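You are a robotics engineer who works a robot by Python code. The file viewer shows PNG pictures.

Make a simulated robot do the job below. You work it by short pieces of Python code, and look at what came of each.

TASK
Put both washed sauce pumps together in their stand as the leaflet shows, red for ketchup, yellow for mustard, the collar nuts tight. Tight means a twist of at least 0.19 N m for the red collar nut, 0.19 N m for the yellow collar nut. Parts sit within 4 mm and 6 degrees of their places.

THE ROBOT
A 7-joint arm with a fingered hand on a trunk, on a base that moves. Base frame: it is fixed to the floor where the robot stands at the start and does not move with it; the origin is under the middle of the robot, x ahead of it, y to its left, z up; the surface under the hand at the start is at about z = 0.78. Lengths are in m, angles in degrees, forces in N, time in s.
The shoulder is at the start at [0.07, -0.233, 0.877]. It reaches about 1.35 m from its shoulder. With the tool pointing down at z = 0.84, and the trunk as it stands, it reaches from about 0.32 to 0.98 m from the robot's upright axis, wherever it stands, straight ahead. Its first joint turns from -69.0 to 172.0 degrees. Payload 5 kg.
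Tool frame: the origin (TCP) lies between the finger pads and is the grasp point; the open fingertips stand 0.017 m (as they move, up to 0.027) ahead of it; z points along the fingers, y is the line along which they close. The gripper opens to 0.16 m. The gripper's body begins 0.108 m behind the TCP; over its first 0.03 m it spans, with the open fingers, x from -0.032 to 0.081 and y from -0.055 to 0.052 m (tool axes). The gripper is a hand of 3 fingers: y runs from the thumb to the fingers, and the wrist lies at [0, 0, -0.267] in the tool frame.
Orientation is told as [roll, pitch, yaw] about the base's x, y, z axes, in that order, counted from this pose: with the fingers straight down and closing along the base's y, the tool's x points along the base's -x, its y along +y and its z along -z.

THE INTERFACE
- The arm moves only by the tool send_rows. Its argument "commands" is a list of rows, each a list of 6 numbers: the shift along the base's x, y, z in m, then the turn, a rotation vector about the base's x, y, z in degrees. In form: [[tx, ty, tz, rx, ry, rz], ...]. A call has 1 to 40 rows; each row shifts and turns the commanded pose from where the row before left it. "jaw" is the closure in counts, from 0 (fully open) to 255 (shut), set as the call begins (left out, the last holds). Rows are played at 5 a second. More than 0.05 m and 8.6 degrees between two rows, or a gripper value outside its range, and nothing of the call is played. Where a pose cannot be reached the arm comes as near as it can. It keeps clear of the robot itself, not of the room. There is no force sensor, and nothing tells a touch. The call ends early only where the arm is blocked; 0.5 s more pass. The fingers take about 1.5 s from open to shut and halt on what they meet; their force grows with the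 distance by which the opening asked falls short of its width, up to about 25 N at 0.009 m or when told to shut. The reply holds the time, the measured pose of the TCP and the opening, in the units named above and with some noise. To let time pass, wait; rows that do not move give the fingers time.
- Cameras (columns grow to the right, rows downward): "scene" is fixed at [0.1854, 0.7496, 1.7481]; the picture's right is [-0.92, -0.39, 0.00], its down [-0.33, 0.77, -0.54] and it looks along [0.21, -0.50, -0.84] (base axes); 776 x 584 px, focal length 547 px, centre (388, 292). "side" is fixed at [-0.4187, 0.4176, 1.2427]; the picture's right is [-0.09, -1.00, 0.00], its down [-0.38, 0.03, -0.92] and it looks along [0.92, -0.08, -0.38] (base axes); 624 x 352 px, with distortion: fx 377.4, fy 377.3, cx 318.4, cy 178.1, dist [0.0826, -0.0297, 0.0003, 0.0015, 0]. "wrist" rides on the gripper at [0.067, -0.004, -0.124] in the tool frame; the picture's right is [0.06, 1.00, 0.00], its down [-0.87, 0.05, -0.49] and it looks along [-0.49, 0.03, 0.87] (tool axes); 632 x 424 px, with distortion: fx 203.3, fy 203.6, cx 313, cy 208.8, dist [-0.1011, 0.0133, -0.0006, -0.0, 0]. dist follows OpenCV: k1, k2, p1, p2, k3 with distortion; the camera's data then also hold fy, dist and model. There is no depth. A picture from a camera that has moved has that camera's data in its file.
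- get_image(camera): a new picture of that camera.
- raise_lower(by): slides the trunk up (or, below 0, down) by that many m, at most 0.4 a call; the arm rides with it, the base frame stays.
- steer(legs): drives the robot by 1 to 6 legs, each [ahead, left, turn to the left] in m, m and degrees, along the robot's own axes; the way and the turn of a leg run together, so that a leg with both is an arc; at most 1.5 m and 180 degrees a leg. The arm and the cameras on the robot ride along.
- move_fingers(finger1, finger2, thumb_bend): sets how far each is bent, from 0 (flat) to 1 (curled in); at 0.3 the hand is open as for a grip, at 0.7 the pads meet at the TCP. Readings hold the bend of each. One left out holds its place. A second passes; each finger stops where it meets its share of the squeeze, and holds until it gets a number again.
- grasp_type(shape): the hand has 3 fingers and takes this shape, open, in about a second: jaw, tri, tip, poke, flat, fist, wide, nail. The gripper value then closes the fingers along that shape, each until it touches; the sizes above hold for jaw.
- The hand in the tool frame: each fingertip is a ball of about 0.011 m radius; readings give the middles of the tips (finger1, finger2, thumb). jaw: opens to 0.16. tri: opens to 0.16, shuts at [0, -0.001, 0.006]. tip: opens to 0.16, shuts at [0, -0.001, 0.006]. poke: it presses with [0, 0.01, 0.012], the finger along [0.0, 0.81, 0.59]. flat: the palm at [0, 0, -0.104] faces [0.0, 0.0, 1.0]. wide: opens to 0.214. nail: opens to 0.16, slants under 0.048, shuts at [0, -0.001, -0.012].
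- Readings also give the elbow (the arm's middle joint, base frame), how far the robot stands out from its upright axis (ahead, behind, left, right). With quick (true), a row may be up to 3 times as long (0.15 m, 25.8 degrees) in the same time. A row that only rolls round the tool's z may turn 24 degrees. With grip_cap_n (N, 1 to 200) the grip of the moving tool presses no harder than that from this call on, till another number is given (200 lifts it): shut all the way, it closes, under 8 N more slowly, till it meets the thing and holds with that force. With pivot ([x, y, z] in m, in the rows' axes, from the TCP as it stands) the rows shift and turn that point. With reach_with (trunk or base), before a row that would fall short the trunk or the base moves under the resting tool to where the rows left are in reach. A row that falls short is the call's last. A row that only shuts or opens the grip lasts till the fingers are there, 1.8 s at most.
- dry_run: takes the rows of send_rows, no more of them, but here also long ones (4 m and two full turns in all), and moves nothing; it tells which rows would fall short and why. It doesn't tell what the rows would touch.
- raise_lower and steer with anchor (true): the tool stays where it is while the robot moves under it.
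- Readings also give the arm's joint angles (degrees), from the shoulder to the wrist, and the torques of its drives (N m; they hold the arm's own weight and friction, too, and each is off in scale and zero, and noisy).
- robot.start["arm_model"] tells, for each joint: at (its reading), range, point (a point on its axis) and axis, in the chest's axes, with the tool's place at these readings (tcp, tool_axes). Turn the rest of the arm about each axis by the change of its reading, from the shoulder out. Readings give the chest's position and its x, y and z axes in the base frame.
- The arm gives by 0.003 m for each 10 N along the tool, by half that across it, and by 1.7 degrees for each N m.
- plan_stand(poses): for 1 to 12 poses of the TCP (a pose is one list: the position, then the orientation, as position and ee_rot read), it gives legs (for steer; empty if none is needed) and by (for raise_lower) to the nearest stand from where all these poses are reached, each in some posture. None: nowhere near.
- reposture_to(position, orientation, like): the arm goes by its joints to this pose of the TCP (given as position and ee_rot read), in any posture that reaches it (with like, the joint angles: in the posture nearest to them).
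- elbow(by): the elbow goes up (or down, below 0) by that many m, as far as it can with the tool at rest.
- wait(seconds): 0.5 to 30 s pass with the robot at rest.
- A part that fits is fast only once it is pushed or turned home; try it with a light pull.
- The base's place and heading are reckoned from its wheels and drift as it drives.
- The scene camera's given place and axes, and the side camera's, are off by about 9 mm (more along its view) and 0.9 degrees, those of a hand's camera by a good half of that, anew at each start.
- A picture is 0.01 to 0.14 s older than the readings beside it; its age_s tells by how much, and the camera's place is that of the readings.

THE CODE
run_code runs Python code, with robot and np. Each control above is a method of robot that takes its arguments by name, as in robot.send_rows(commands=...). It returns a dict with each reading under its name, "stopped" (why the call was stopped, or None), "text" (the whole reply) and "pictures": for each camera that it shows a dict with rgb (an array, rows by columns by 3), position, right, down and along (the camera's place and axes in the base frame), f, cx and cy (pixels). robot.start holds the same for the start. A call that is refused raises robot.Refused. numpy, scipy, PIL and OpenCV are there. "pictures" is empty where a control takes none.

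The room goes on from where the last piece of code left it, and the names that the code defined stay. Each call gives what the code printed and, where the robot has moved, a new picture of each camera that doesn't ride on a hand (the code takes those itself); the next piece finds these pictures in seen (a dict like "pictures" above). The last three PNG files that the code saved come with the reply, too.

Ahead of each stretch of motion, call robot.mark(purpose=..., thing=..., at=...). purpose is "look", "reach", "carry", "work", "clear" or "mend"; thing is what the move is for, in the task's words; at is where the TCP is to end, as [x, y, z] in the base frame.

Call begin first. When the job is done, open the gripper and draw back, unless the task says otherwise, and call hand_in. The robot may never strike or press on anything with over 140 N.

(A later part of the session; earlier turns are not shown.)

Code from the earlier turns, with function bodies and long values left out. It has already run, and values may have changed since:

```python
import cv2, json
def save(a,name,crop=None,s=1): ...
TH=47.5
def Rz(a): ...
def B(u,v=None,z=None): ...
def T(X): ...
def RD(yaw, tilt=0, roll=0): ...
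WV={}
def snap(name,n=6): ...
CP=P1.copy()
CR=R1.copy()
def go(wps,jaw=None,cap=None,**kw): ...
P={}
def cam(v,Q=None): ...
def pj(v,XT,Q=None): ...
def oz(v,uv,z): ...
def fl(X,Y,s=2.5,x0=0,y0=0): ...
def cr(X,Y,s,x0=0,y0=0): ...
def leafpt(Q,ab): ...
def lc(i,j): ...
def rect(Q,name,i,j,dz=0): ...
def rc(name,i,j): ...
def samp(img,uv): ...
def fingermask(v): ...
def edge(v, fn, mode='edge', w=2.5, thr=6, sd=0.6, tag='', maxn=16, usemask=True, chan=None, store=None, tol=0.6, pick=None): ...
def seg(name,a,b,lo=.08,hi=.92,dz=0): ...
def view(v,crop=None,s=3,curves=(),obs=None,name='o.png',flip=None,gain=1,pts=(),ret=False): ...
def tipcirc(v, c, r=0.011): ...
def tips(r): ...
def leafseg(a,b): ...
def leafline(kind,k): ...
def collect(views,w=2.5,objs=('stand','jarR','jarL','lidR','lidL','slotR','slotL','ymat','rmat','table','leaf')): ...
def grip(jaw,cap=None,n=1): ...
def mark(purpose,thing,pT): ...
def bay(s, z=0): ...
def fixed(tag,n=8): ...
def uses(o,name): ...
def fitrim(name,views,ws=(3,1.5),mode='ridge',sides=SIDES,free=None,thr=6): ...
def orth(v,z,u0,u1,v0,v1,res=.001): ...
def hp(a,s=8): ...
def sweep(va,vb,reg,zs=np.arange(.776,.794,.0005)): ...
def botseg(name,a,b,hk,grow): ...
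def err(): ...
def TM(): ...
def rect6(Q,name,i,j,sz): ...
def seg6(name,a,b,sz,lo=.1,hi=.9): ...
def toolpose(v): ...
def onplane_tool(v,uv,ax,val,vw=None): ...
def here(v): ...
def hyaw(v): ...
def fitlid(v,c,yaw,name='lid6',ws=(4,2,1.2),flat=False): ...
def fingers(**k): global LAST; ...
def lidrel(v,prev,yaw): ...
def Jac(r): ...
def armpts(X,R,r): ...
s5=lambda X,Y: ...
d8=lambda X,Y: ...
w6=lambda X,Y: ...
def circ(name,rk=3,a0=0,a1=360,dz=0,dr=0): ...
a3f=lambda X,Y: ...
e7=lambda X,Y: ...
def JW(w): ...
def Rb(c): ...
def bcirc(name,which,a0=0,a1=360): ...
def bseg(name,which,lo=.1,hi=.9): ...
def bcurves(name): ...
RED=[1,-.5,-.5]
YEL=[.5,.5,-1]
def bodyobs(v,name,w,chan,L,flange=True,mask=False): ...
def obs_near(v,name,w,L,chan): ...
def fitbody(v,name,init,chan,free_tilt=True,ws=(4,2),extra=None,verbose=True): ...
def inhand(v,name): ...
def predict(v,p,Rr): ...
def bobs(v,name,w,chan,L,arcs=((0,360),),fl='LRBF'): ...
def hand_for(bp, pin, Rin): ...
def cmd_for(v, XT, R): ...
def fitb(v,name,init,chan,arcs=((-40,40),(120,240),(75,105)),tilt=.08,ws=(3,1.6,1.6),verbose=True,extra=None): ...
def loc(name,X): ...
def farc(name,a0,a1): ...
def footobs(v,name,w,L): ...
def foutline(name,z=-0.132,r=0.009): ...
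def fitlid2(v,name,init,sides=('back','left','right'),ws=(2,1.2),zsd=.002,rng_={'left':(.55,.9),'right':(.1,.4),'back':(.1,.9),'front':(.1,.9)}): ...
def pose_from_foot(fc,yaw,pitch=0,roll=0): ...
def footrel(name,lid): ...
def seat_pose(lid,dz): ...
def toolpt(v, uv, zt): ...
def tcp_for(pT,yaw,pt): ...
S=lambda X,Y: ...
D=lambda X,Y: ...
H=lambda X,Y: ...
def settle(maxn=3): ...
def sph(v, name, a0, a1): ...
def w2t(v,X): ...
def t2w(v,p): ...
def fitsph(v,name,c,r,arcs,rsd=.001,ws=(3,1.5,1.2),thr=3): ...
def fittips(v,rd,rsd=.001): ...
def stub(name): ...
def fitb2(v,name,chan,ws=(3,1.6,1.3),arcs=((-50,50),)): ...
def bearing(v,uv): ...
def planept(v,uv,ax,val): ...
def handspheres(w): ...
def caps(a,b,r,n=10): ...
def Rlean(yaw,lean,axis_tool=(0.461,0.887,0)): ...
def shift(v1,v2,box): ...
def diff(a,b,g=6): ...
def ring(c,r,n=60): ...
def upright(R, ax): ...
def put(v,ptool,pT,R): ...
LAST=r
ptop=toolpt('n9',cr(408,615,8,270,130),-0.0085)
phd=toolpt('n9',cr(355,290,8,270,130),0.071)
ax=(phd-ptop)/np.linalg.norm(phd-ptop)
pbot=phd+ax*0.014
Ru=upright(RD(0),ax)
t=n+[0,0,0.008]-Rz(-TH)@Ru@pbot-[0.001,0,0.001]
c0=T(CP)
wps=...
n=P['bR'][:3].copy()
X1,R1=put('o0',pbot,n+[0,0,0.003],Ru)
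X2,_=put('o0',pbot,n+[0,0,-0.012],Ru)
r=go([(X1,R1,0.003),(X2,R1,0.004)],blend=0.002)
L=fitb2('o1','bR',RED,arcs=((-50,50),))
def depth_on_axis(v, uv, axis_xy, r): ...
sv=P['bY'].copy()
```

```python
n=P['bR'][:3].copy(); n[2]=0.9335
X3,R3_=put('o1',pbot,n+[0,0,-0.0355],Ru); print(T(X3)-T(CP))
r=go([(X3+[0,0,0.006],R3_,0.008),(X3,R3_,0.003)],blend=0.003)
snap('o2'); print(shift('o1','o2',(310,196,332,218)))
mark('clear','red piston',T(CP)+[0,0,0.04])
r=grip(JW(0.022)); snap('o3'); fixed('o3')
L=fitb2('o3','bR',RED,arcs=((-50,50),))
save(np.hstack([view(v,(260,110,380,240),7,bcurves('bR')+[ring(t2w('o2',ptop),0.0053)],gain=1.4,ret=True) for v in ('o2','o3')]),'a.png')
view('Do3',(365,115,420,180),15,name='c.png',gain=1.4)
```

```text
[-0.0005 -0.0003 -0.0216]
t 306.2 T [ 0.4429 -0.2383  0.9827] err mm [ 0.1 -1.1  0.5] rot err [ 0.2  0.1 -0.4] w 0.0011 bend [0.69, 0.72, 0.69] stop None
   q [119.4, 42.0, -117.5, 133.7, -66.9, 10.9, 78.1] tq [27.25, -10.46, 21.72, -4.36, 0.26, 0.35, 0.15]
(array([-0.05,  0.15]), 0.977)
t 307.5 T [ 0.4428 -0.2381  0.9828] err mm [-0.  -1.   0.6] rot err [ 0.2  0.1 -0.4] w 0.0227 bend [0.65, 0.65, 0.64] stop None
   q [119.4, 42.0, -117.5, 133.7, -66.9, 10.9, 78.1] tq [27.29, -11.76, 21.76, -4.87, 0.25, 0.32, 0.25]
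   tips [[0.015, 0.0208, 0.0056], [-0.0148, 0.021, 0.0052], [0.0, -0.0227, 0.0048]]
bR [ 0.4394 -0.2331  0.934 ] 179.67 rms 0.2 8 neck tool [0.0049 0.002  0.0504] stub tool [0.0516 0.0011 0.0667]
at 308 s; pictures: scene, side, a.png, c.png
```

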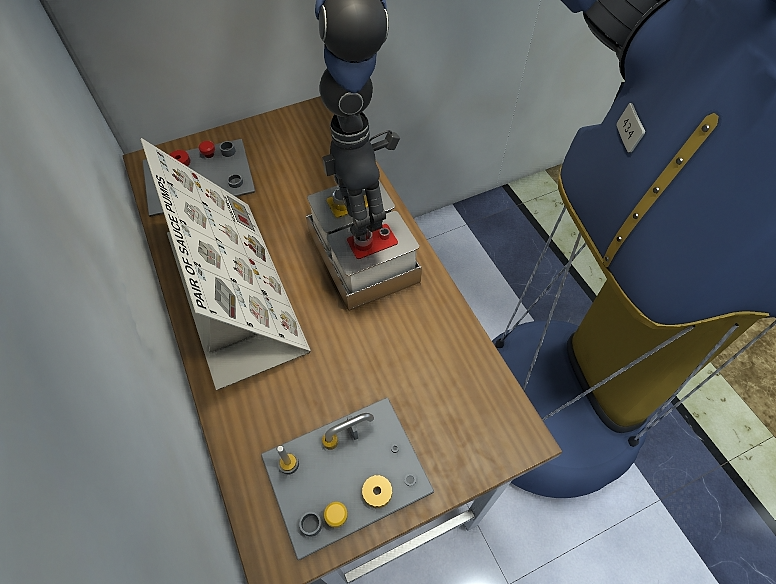

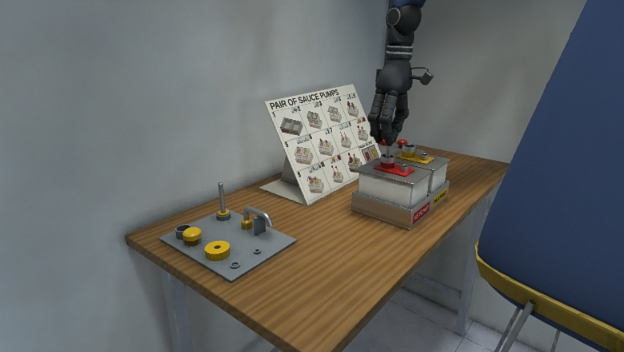

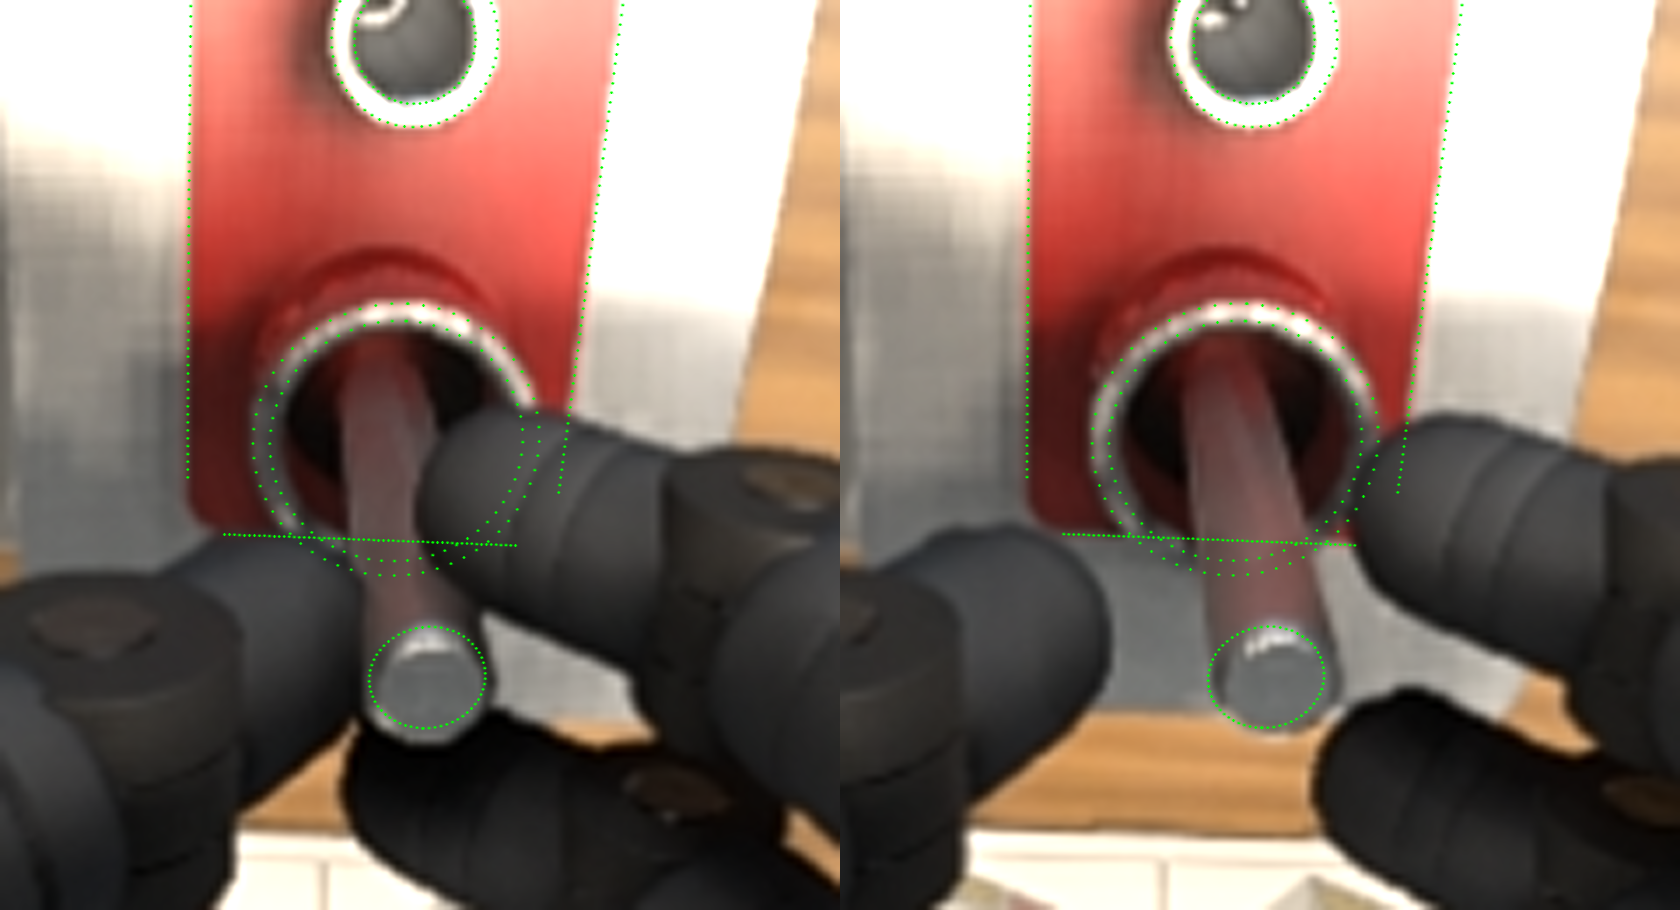

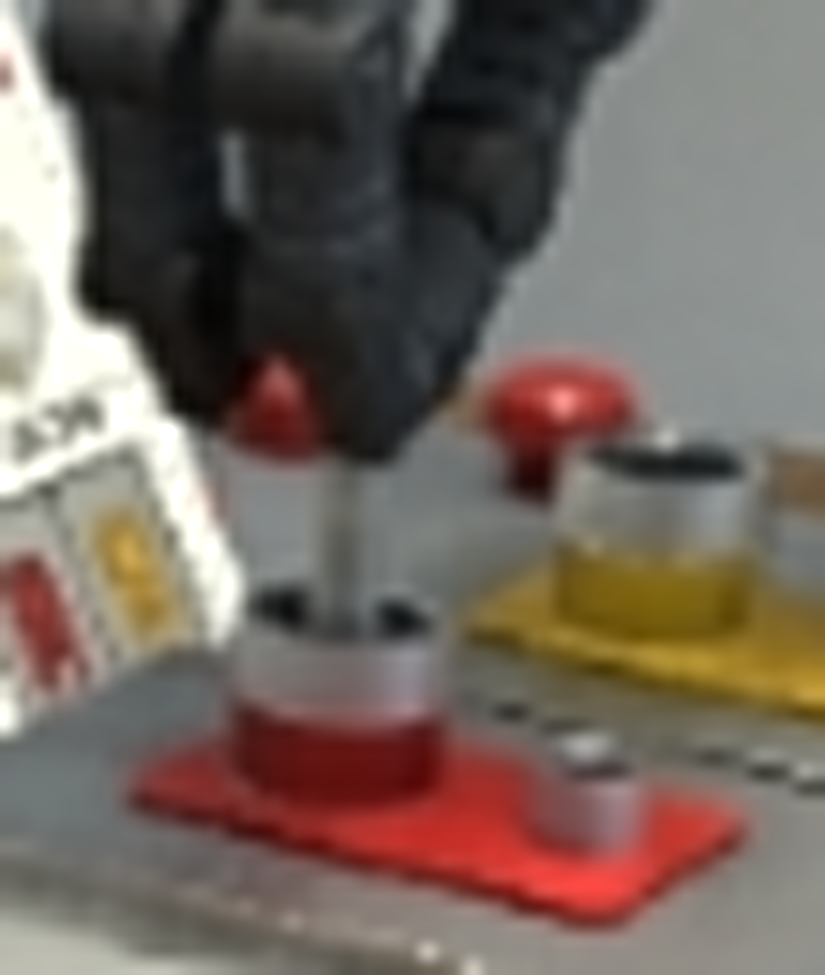

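```python
rodK=t2w('o3',toolpt('o3',cr(1275-840,680,7,260,110),-0.008)); print(rodK)
rdY=np.array([0.7250,0.0681,0.883]); prod=np.array([0.0076,0.0012,0])
h=tcp_for(rdY,0,prod); h[2]=0.91; c0=T(CP)
mark('reach','yellow piston',[h[0],h[1],0.875])
wps=[(B(c0+[0,0,0.05]),RD(0),0.025),(B([0.57,-0.03,1.02]),RD(0)),(B([h[0],h[1],0.96]),RD(0)),(B(h),RD(0),0.02)]
r=go(wps,blend=[0.015,0.08,0.03])
snap('o4')
view('o4',(260,100,380,240),7,[ring(rdY,0.005),ring([rdY[0],rdY[1],0.803],0.014)],gain=1.4,name='a.png')
```

```text
[ 0.4402 -0.2332  0.9925]
t 311.4 T [0.7334 0.0669 0.9116] err mm [ 0.8 -0.   1.6] rot err [-0.1  0.1 -0.2] w 0.0228 bend [0.65, 0.65, 0.64] stop None
   q [107.7, -1.7, -117.7, 82.7, -64.0, 20.7, 74.1] tq [38.84, 8.72, 23.22, -8.19, 0.04, 0.27, 0.26]
at 311 s; pictures: scene, side, a.png
```

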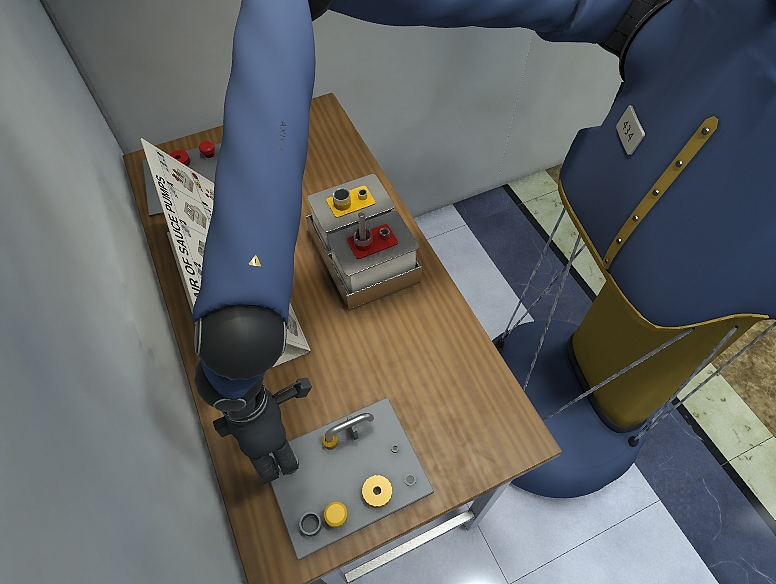

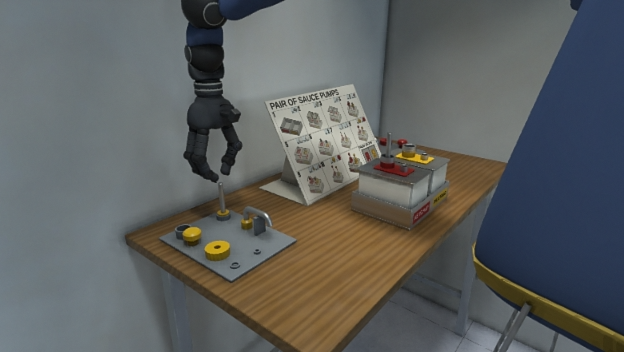

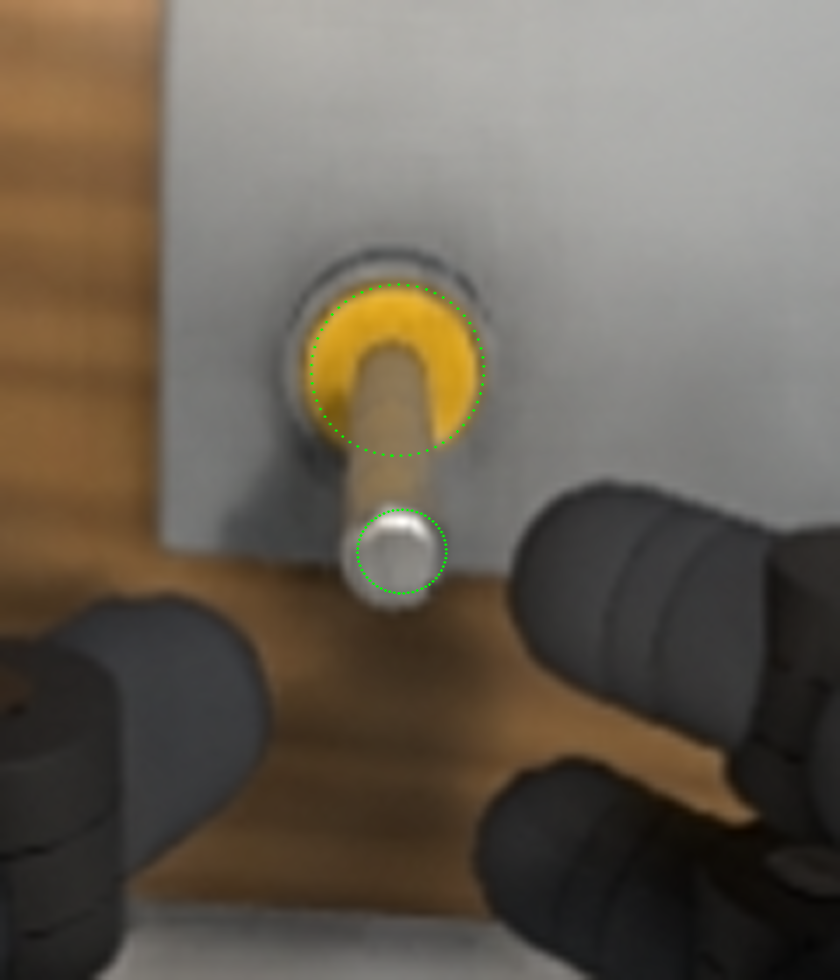

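```python
rdY=oz('o4',cr(395,556,7,260,100),0.883); print(rdY, oz('o4',cr(392,368,7,260,100),0.803))
t=tcp_for(rdY,0,prod); t[2]=0.8745
Xc,Rc=cmd_for('o4',t,RD(0)); Xc=Xc+B([0.0008,0,0]); print(T(Xc)-T(CP))
r=go([(Xc+[0,0,0.024],Rc,0.008),(Xc,Rc,0.010)],jaw=JW(0.018),blend=0.004)
snap('o5'); print(here('o5'),w2t('o5',rdY))
view('o5',(260,130,380,250),8,[ring(rdY,0.006),ring(t2w('o5',[0.0076,0.0012,-0.0085]),0.001)],name='a.png',gain=1.4)
```

```text
[0.7256 0.0674 0.883 ] [0.7244 0.0672 0.803 ]
[ 0.0007  0.0004 -0.0374]
t 313.5 T [0.736  0.0667 0.8754] err mm [ 2.7 -0.6  2.8] rot err [-0.1 -0.1 -0.4] w 0.0167 bend [0.65, 0.65, 0.66] stop None
   q [105.2, -2.4, -119.3, 81.5, -62.4, 19.0, 73.8] tq [38.63, 8.48, 23.08, -7.7, -0.05, 0.31, 0.24]
[0.7351 0.066  0.8747] [ 0.0095  0.0014 -0.0083]
at 313 s; pictures: scene, side, a.png
```

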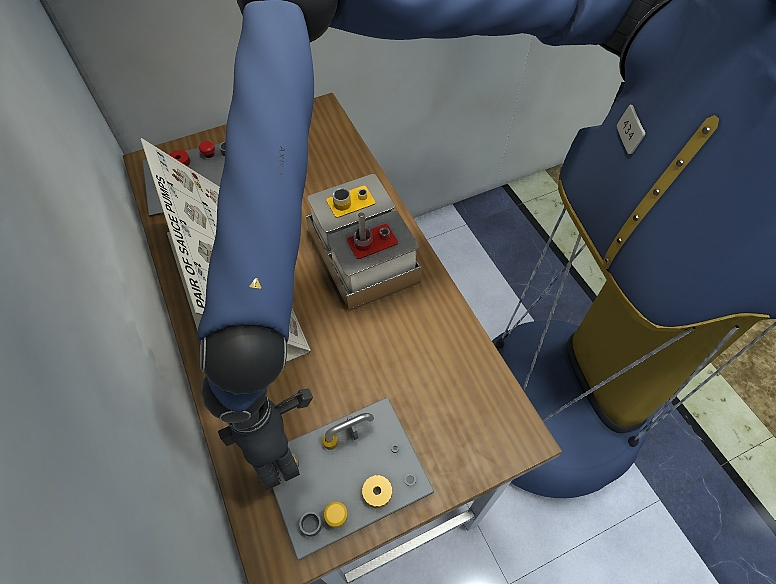

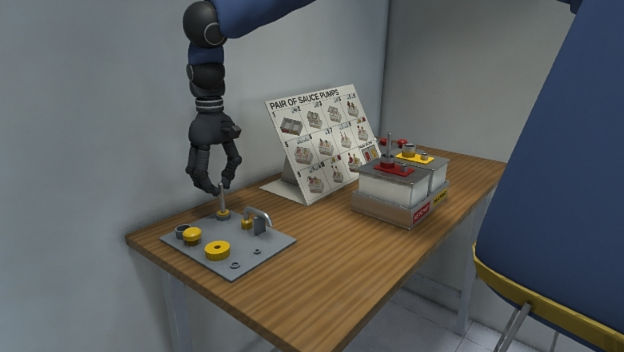

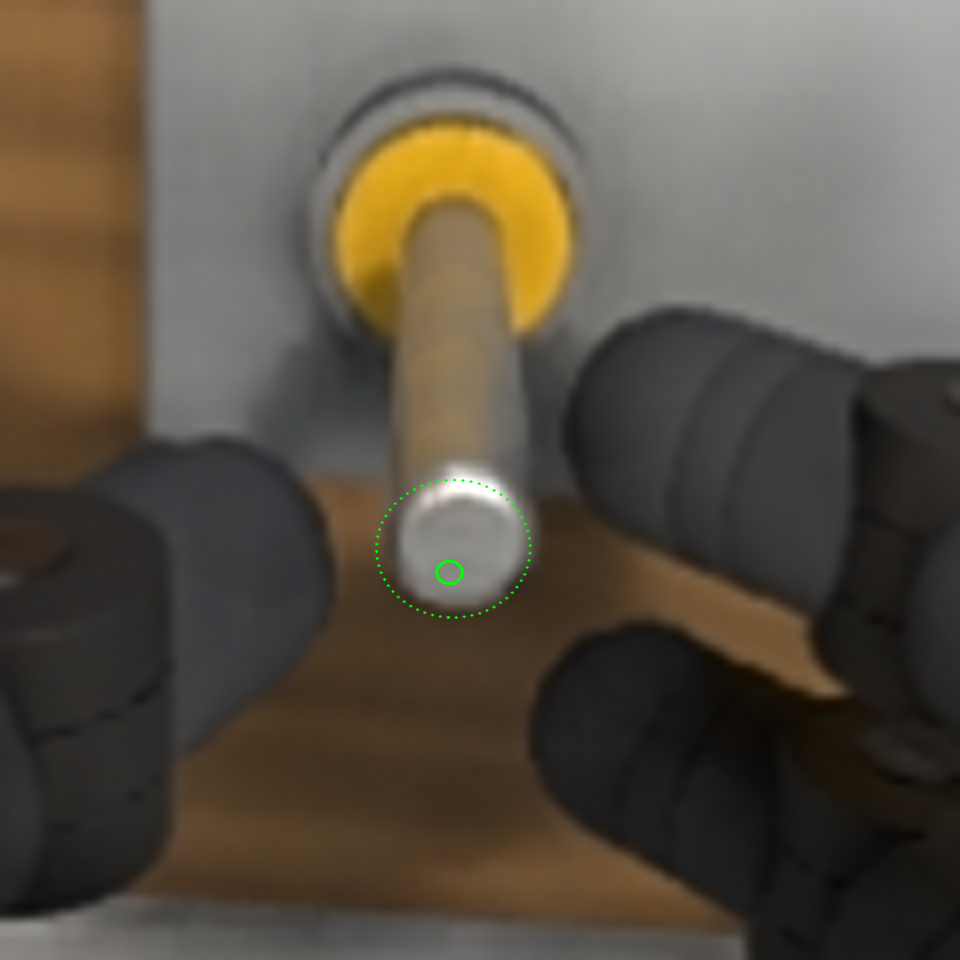

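```python
p=toolpt('o5',cr(462,540,8,260,130),-0.0085); print(p)
r=go([(CP+CR@np.r_[(p-[0.0072,0.0012,0])[:2],0],None,0.002)])
snap('o6'); ims=[view('o6',(275,130,365,240),6,[ring(t2w('o6',[0.0072,0.0012,-0.0085]),0.006)],gain=1.4,ret=True)]
d=shift('o5','o6',(306,186,330,208)); print(d)
p2=toolpt('o5',np.array(cr(462,540,8,260,130))+d[0],-0.0085); print(p2)
if abs(p2[0]-0.007)<0.0015 and abs(p2[1]-0.0012)<0.0015:
    r=grip(255,6); settle(); snap('o7'); ims.append(view('o7',(275,130,365,240),6,gain=1.4,ret=True))
    ft=np.array(LAST['fingertips'])
    if 0.0225<ft[0,1]-ft[2,1]<0.032:
        mark('carry','yellow piston',[0.442,-0.349,0.983])
        r=go([(CP+[0,0,0.014],None,0.005)]); print(r['fingertips'])
        snap('o8'); ims.append(view('o8',(275,130,365,240),6,gain=1.4,ret=True)); print(shift('o7','o8',(308,192,330,214)))
save(np.hstack(ims),'a.png')
```

```text
[ 0.0105  0.002  -0.0085]
t 314.2 T [0.7314 0.066  0.8741] err mm [ 1.4 -2.1  1.5] rot err [-0.1 -0.1 -0.4] w 0.0167 bend [0.65, 0.65, 0.66] stop None
   q [105.2, -2.2, -119.1, 82.2, -62.4, 18.7, 74.2] tq [38.7, 8.0, 22.86, -8.25, -0.04, 0.24, 0.25]
(array([-0.88,  6.62]), 0.979)
[ 0.0058  0.0018 -0.0085]
t 315.3 T [0.7317 0.0659 0.8737] err mm [ 1.7 -2.2  1.1] rot err [-0.1 -0.1 -0.4] w 0.0013 bend [0.68, 0.71, 0.7] stop None
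   q [105.2, -2.2, -119.1, 82.1, -62.4, 18.7, 74.2] tq [39.0, 7.39, 23.51, -7.5, -0.02, 0.22, 0.3]
   tips [[0.0149, 0.0145, 0.007], [-0.0154, 0.0071, 0.0055], [0.0006, -0.0114, 0.0049]]
   settle 0.0016 [[0.0157, 0.0134, 0.0068], [-0.0153, 0.0056, 0.0039], [0.0006, -0.0114, 0.0049]] [ 1.5 -2.   1.2]
   settle 0.0016 [[0.0157, 0.0134, 0.0068], [-0.0153, 0.0056, 0.0039], [0.0006, -0.0114, 0.0049]] [ 1.6 -2.1  1.3]
t 317.4 T [0.7313 0.0661 0.8887] err mm [ 1.2 -2.   2.1] rot err [-0.1 -0.1 -0.4] w 0.0018 bend [0.68, 0.72, 0.7] stop None
   q [106.1, -1.9, -118.4, 82.6, -63.1, 19.2, 74.2] tq [38.58, 7.57, 22.85, -8.58, -0.06, 0.39, 0.17]
[[0.0157, 0.0134, 0.0068], [-0.0153, 0.0056, 0.0039], [0.0006, -0.0114, 0.0049]]
(array([ 0.64, -0.48]), 0.984)
at 317 s; pictures: scene, side, a.png
```

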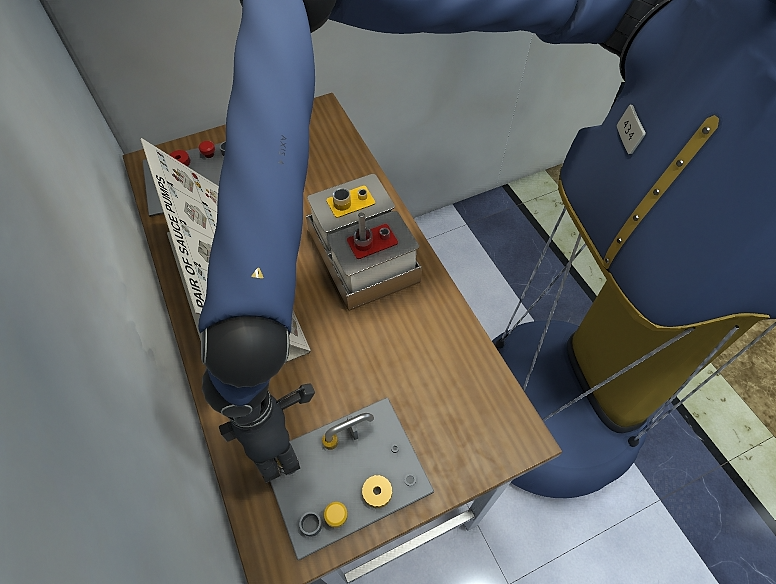

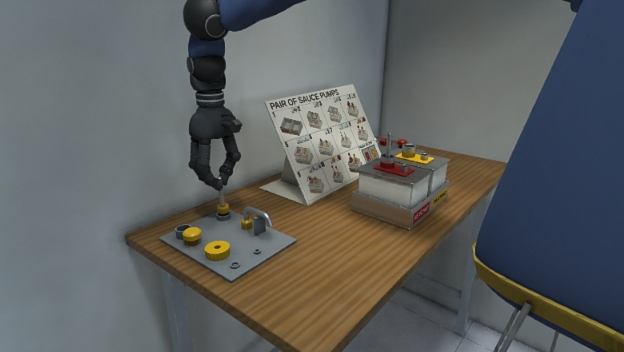

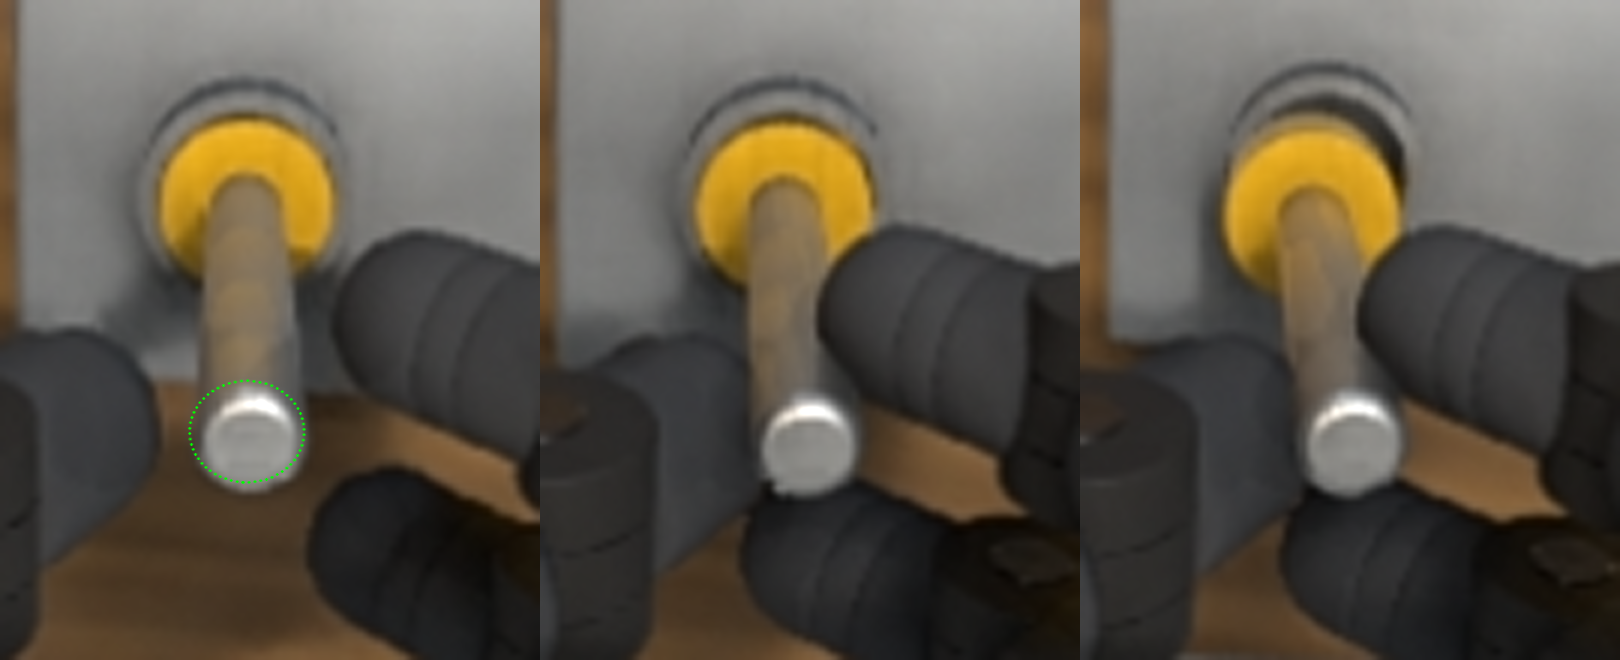

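```python
ptop=toolpt('o8',cr(1353-1080,445,6,275,130),-0.0085); phd=toolpt('o8',cr(1313-1080,215,6,275,130),0.071); print(ptop,phd)
ax=(phd-ptop)/np.linalg.norm(phd-ptop); pbot=phd+ax*0.014
Ru=upright(RD(0),ax); n=np.array([0.4357,-0.3470,0.934])
t=n+[0,0,0.007]-Rz(-TH)@Ru@pbot-[0.0005,0,0.0015]; print(t); c0=T(CP)
wps=[(B([c0[0],c0[1],0.97]),None,0.03),(B([0.56,-0.06,1.06]),Ru),(B([0.52,-0.32,1.06]),Ru),(B([t[0],t[1],1.056]),Ru),(B(t),Ru,0.012)]
r=go(wps,blend=[0.04,0.08,0.04,0.015],acc=0.008); print(r['fingertips'])
snap('o9')
L=fitb2('o9','bY',YEL,arcs=((-50,50),))
view('o9',(260,100,380,240),8,bcurves('bY')+[ring(t2w('o9',phd),0.0142),ring(t2w('o9',ptop),0.0053)],obs=L,name='a.png',gain=1.1)
```

```text
[ 0.0059  0.0041 -0.0085] [ 0.0053 -0.0005  0.071 ]
[ 0.441  -0.3506  1.0244]
t 322.0 T [ 0.4415 -0.3528  1.0254] err mm [ 0.5 -2.2  1. ] rot err [ 0.1  0.1 -0. ] w 0.0008 bend [0.68, 0.72, 0.7] stop None
   q [126.8, 53.2, -121.7, 130.3, -72.8, 17.2, 62.8] tq [24.96, -19.86, 23.37, -5.74, 0.23, 0.31, 0.18]
[[0.0157, 0.0134, 0.0068], [-0.0153, 0.0056, 0.0039], [0.0006, -0.0114, 0.0049]]
bY [ 0.4344 -0.3471  0.9326] 179.49 rms 0.16 9 neck tool [0.005  0.0006 0.0929] stub tool [0.0515 0.0001 0.1099]
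at 322 s; pictures: scene, side, a.png
```

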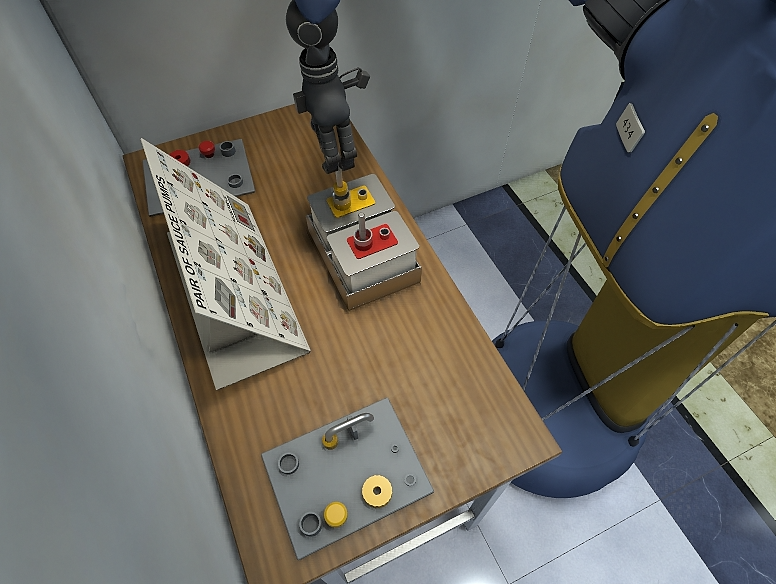

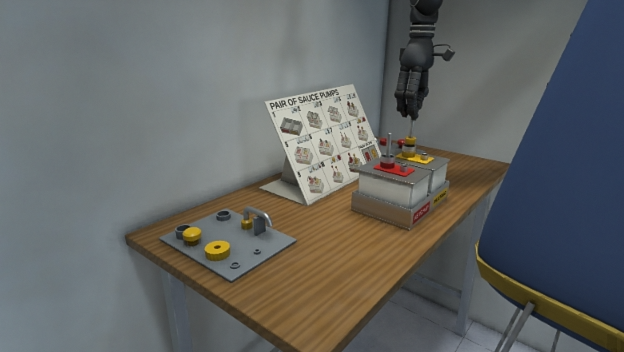

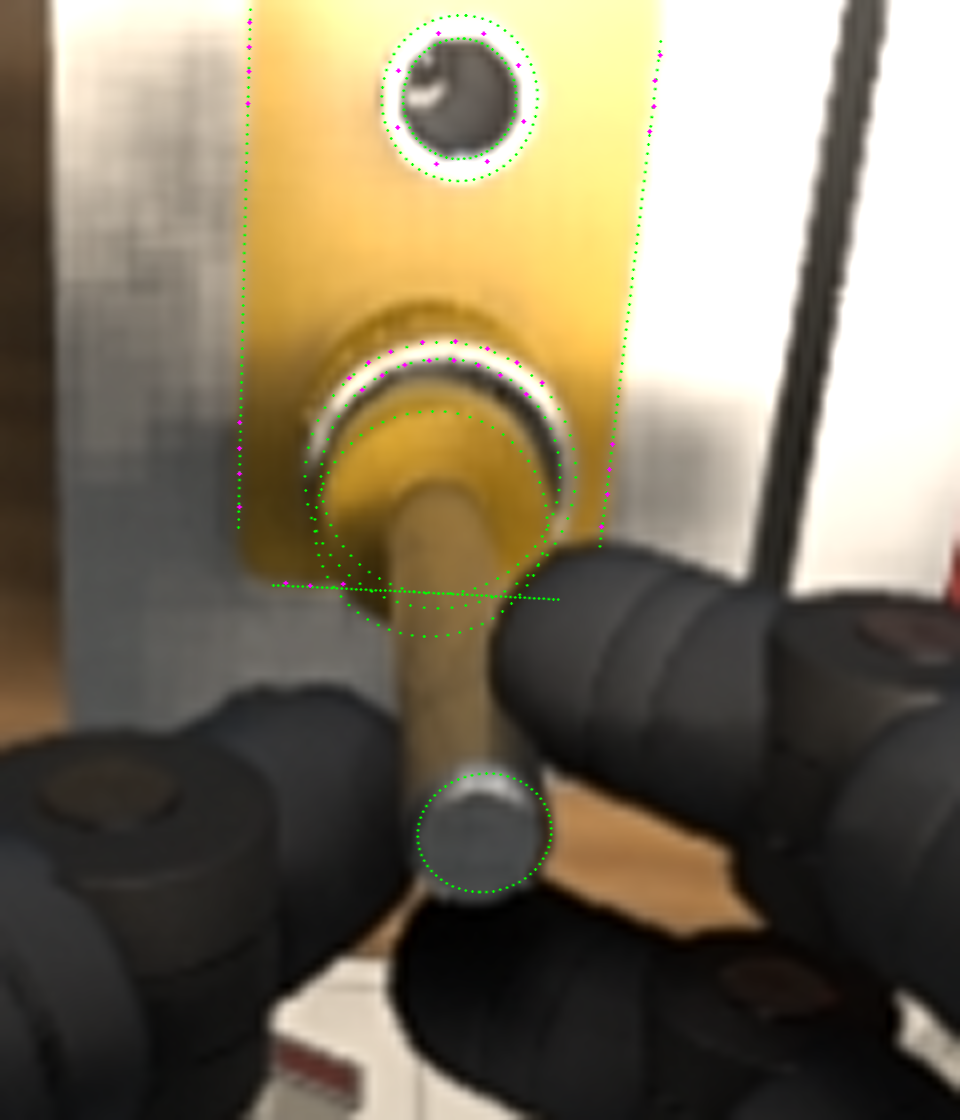

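```python
phd=toolpt('o9',cr(440,518,8,260,100),0.071); ptop=toolpt('o9',cr(480,835,8,260,100),-0.0085); ax=(phd-ptop)/np.linalg.norm(phd-ptop); pbot=phd+ax*0.014; Ru=upright(RD(0),ax); print(phd,ptop)
n=P['bY'][:3].copy()
X1,R1=put('o9',pbot,n+[0,0,0.003],Ru); X2,_=put('o9',pbot,n+[0,0,-0.012],Ru); print(T(X1)-T(CP))
r=go([(X1,R1,0.003),(X2,R1,0.004)],blend=0.002)
snap('p0'); L=fitb2('p0','bY',YEL,arcs=((-50,50),))
sh=shift('o9','p0',(310,194,332,216)); print(sh)
ims=[view('p0',(270,110,370,240),5,bcurves('bY')+[ring(t2w('p0',ptop),0.0053)],gain=1.2,ret=True)]
if np.abs(sh[0]).max()<0.9:
    n=P['bY'][:3].copy(); n[2]=0.9333
    X3,R3_=put('p0',pbot,n+[0,0,-0.035],Ru); print(T(X3)-T(CP))
    r=go([(X3+[0,0,0.006],R3_,0.008),(X3,R3_,0.003)],blend=0.003)
    snap('p1'); print(shift('p0','p1',(310,194,332,216))); ims.append(view('p1',(270,110,370,240),5,[ring(t2w('p1',ptop),0.0053)],gain=1.2,ret=True))
    mark('clear','yellow piston',T(CP)+[0,0,0.04])
    r=grip(JW(0.03)); snap('p2'); ims.append(view('p2',(270,110,370,240),5,[ring(t2w('p2',ptop),0.0053)],gain=1.2,ret=True))
save(np.hstack(ims),'a.png')
```

```text
[0.0065 0.0005 0.071 ] [ 0.0057  0.0038 -0.0085]
[ 0.0001  0.0027 -0.0047]
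t 323.6 T [ 0.4428 -0.3488  1.0053] err mm [ 1.6 -0.9  0.6] rot err [0.3 0.  0. ] w 0.0005 bend [0.69, 0.72, 0.7] stop None
   q [125.0, 52.6, -121.9, 131.1, -72.0, 13.9, 64.0] tq [24.98, -20.21, 22.95, -5.56, 0.19, 0.42, 0.25]
bY [ 0.4352 -0.3465  0.9326] 179.35 rms 0.1 8 neck tool [ 0.0073 -0.0008  0.0736] stub tool [ 0.054  -0.0011  0.0899]
(array([-0.46,  0.67]), 0.956)
[-0.0009 -0.0011 -0.0229]
t 324.9 T [ 0.4411 -0.3497  0.9834] err mm [ 0.9 -0.6  1.7] rot err [ 0.1  0.  -0.1] w 0.0005 bend [0.69, 0.72, 0.7] stop None
   q [123.3, 52.6, -123.3, 131.3, -70.5, 11.0, 64.0] tq [25.01, -17.89, 22.72, -4.29, 0.05, 0.37, 0.3]
(array([-0.3, -0. ]), 0.973)
t 326.3 T [ 0.4409 -0.3496  0.9837] err mm [ 0.7 -0.6  2. ] rot err [ 0.2 -0.2 -0.1] w 0.029 bend [0.62, 0.63, 0.63] stop None
   q [123.3, 52.6, -123.3, 131.3, -70.5, 11.0, 64.0] tq [24.83, -18.59, 22.55, -4.58, 0.19, 0.33, 0.22]
   tips [[0.015, 0.0255, 0.007], [-0.015, 0.0254, 0.0065], [-0.0001, -0.0269, 0.0054]]
at 326 s; pictures: scene, side, a.png
```

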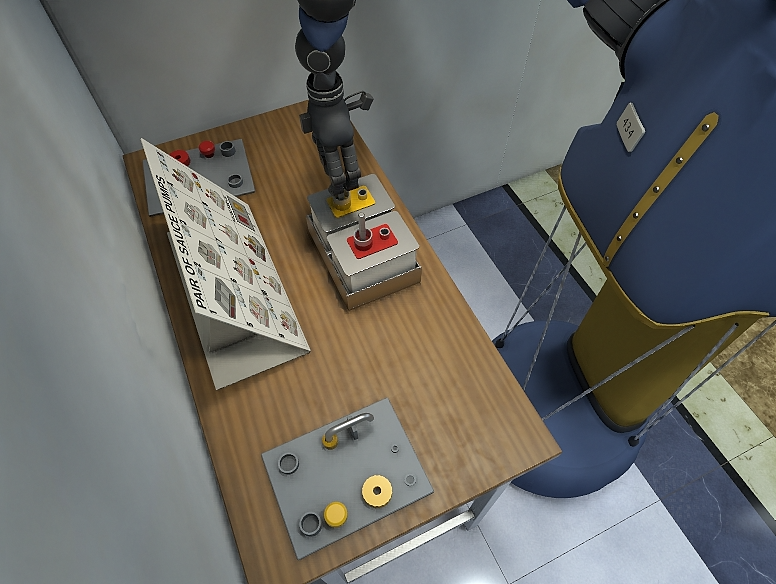

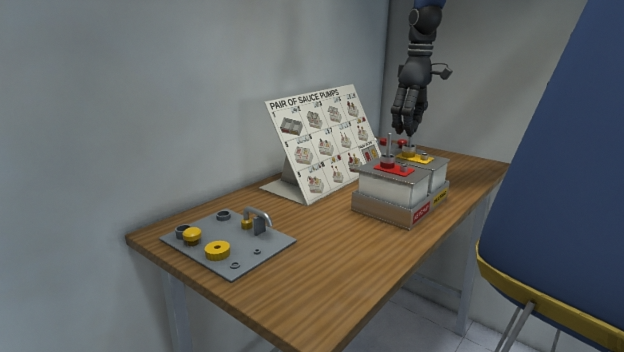

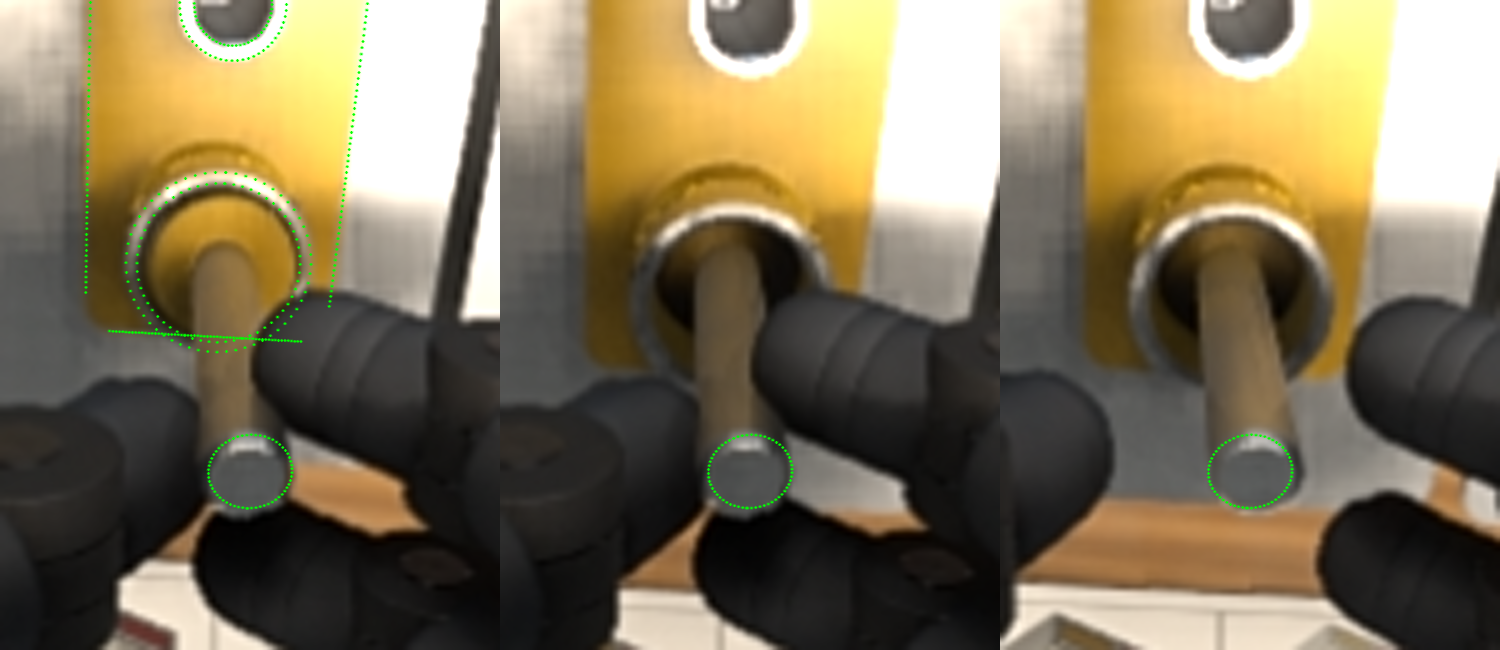

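```python
rodY=t2w('p2',toolpt('p2',cr(1256-1000,472,5,270,110),-0.0085)); print(rodY)
print([k for k in P if 'leaf' in k.lower() or 'lf' in k.lower()])
r=robot.get_image(camera='wrist'); print([k for k in r]); print([robot.get_image(camera='wrist').get('joint torques') for i in range(4)])
def leafrect(v,s=2600):
    # card: foot u=0.608,z=0.785; top u=0.758,z=1.046; v from -0.123 to -0.543
    W,H=int(0.42*s),int(0.301*s); a,b=np.meshgrid(np.linspace(0,1,W),np.linspace(1,0,H))
    X=np.stack([0.608+0.15*b,-0.123-0.42*a,0.785+0.261*b],-1).reshape(-1,3); uv=pj(v,X).reshape(H,W,2).astype(np.float32)
    return cv2.remap(WV[v]['rgb'].astype(np.float32),uv[...,0],uv[...,1],cv2.INTER_CUBIC)
save(leafrect('l7',3600),'a.png'); save(leafrect('k7',3600),'b.png')
view('i0',(290,50,380,150),9,name='c.png',gain=1.5)
```

```text
[ 0.4353 -0.3462  0.9913]
['leaf', 'leafsz']
['stopped', 'text', 'taken', 'pictures']
[None, None, None, None]
at 326 s; pictures: a.png, b.png, c.png
```

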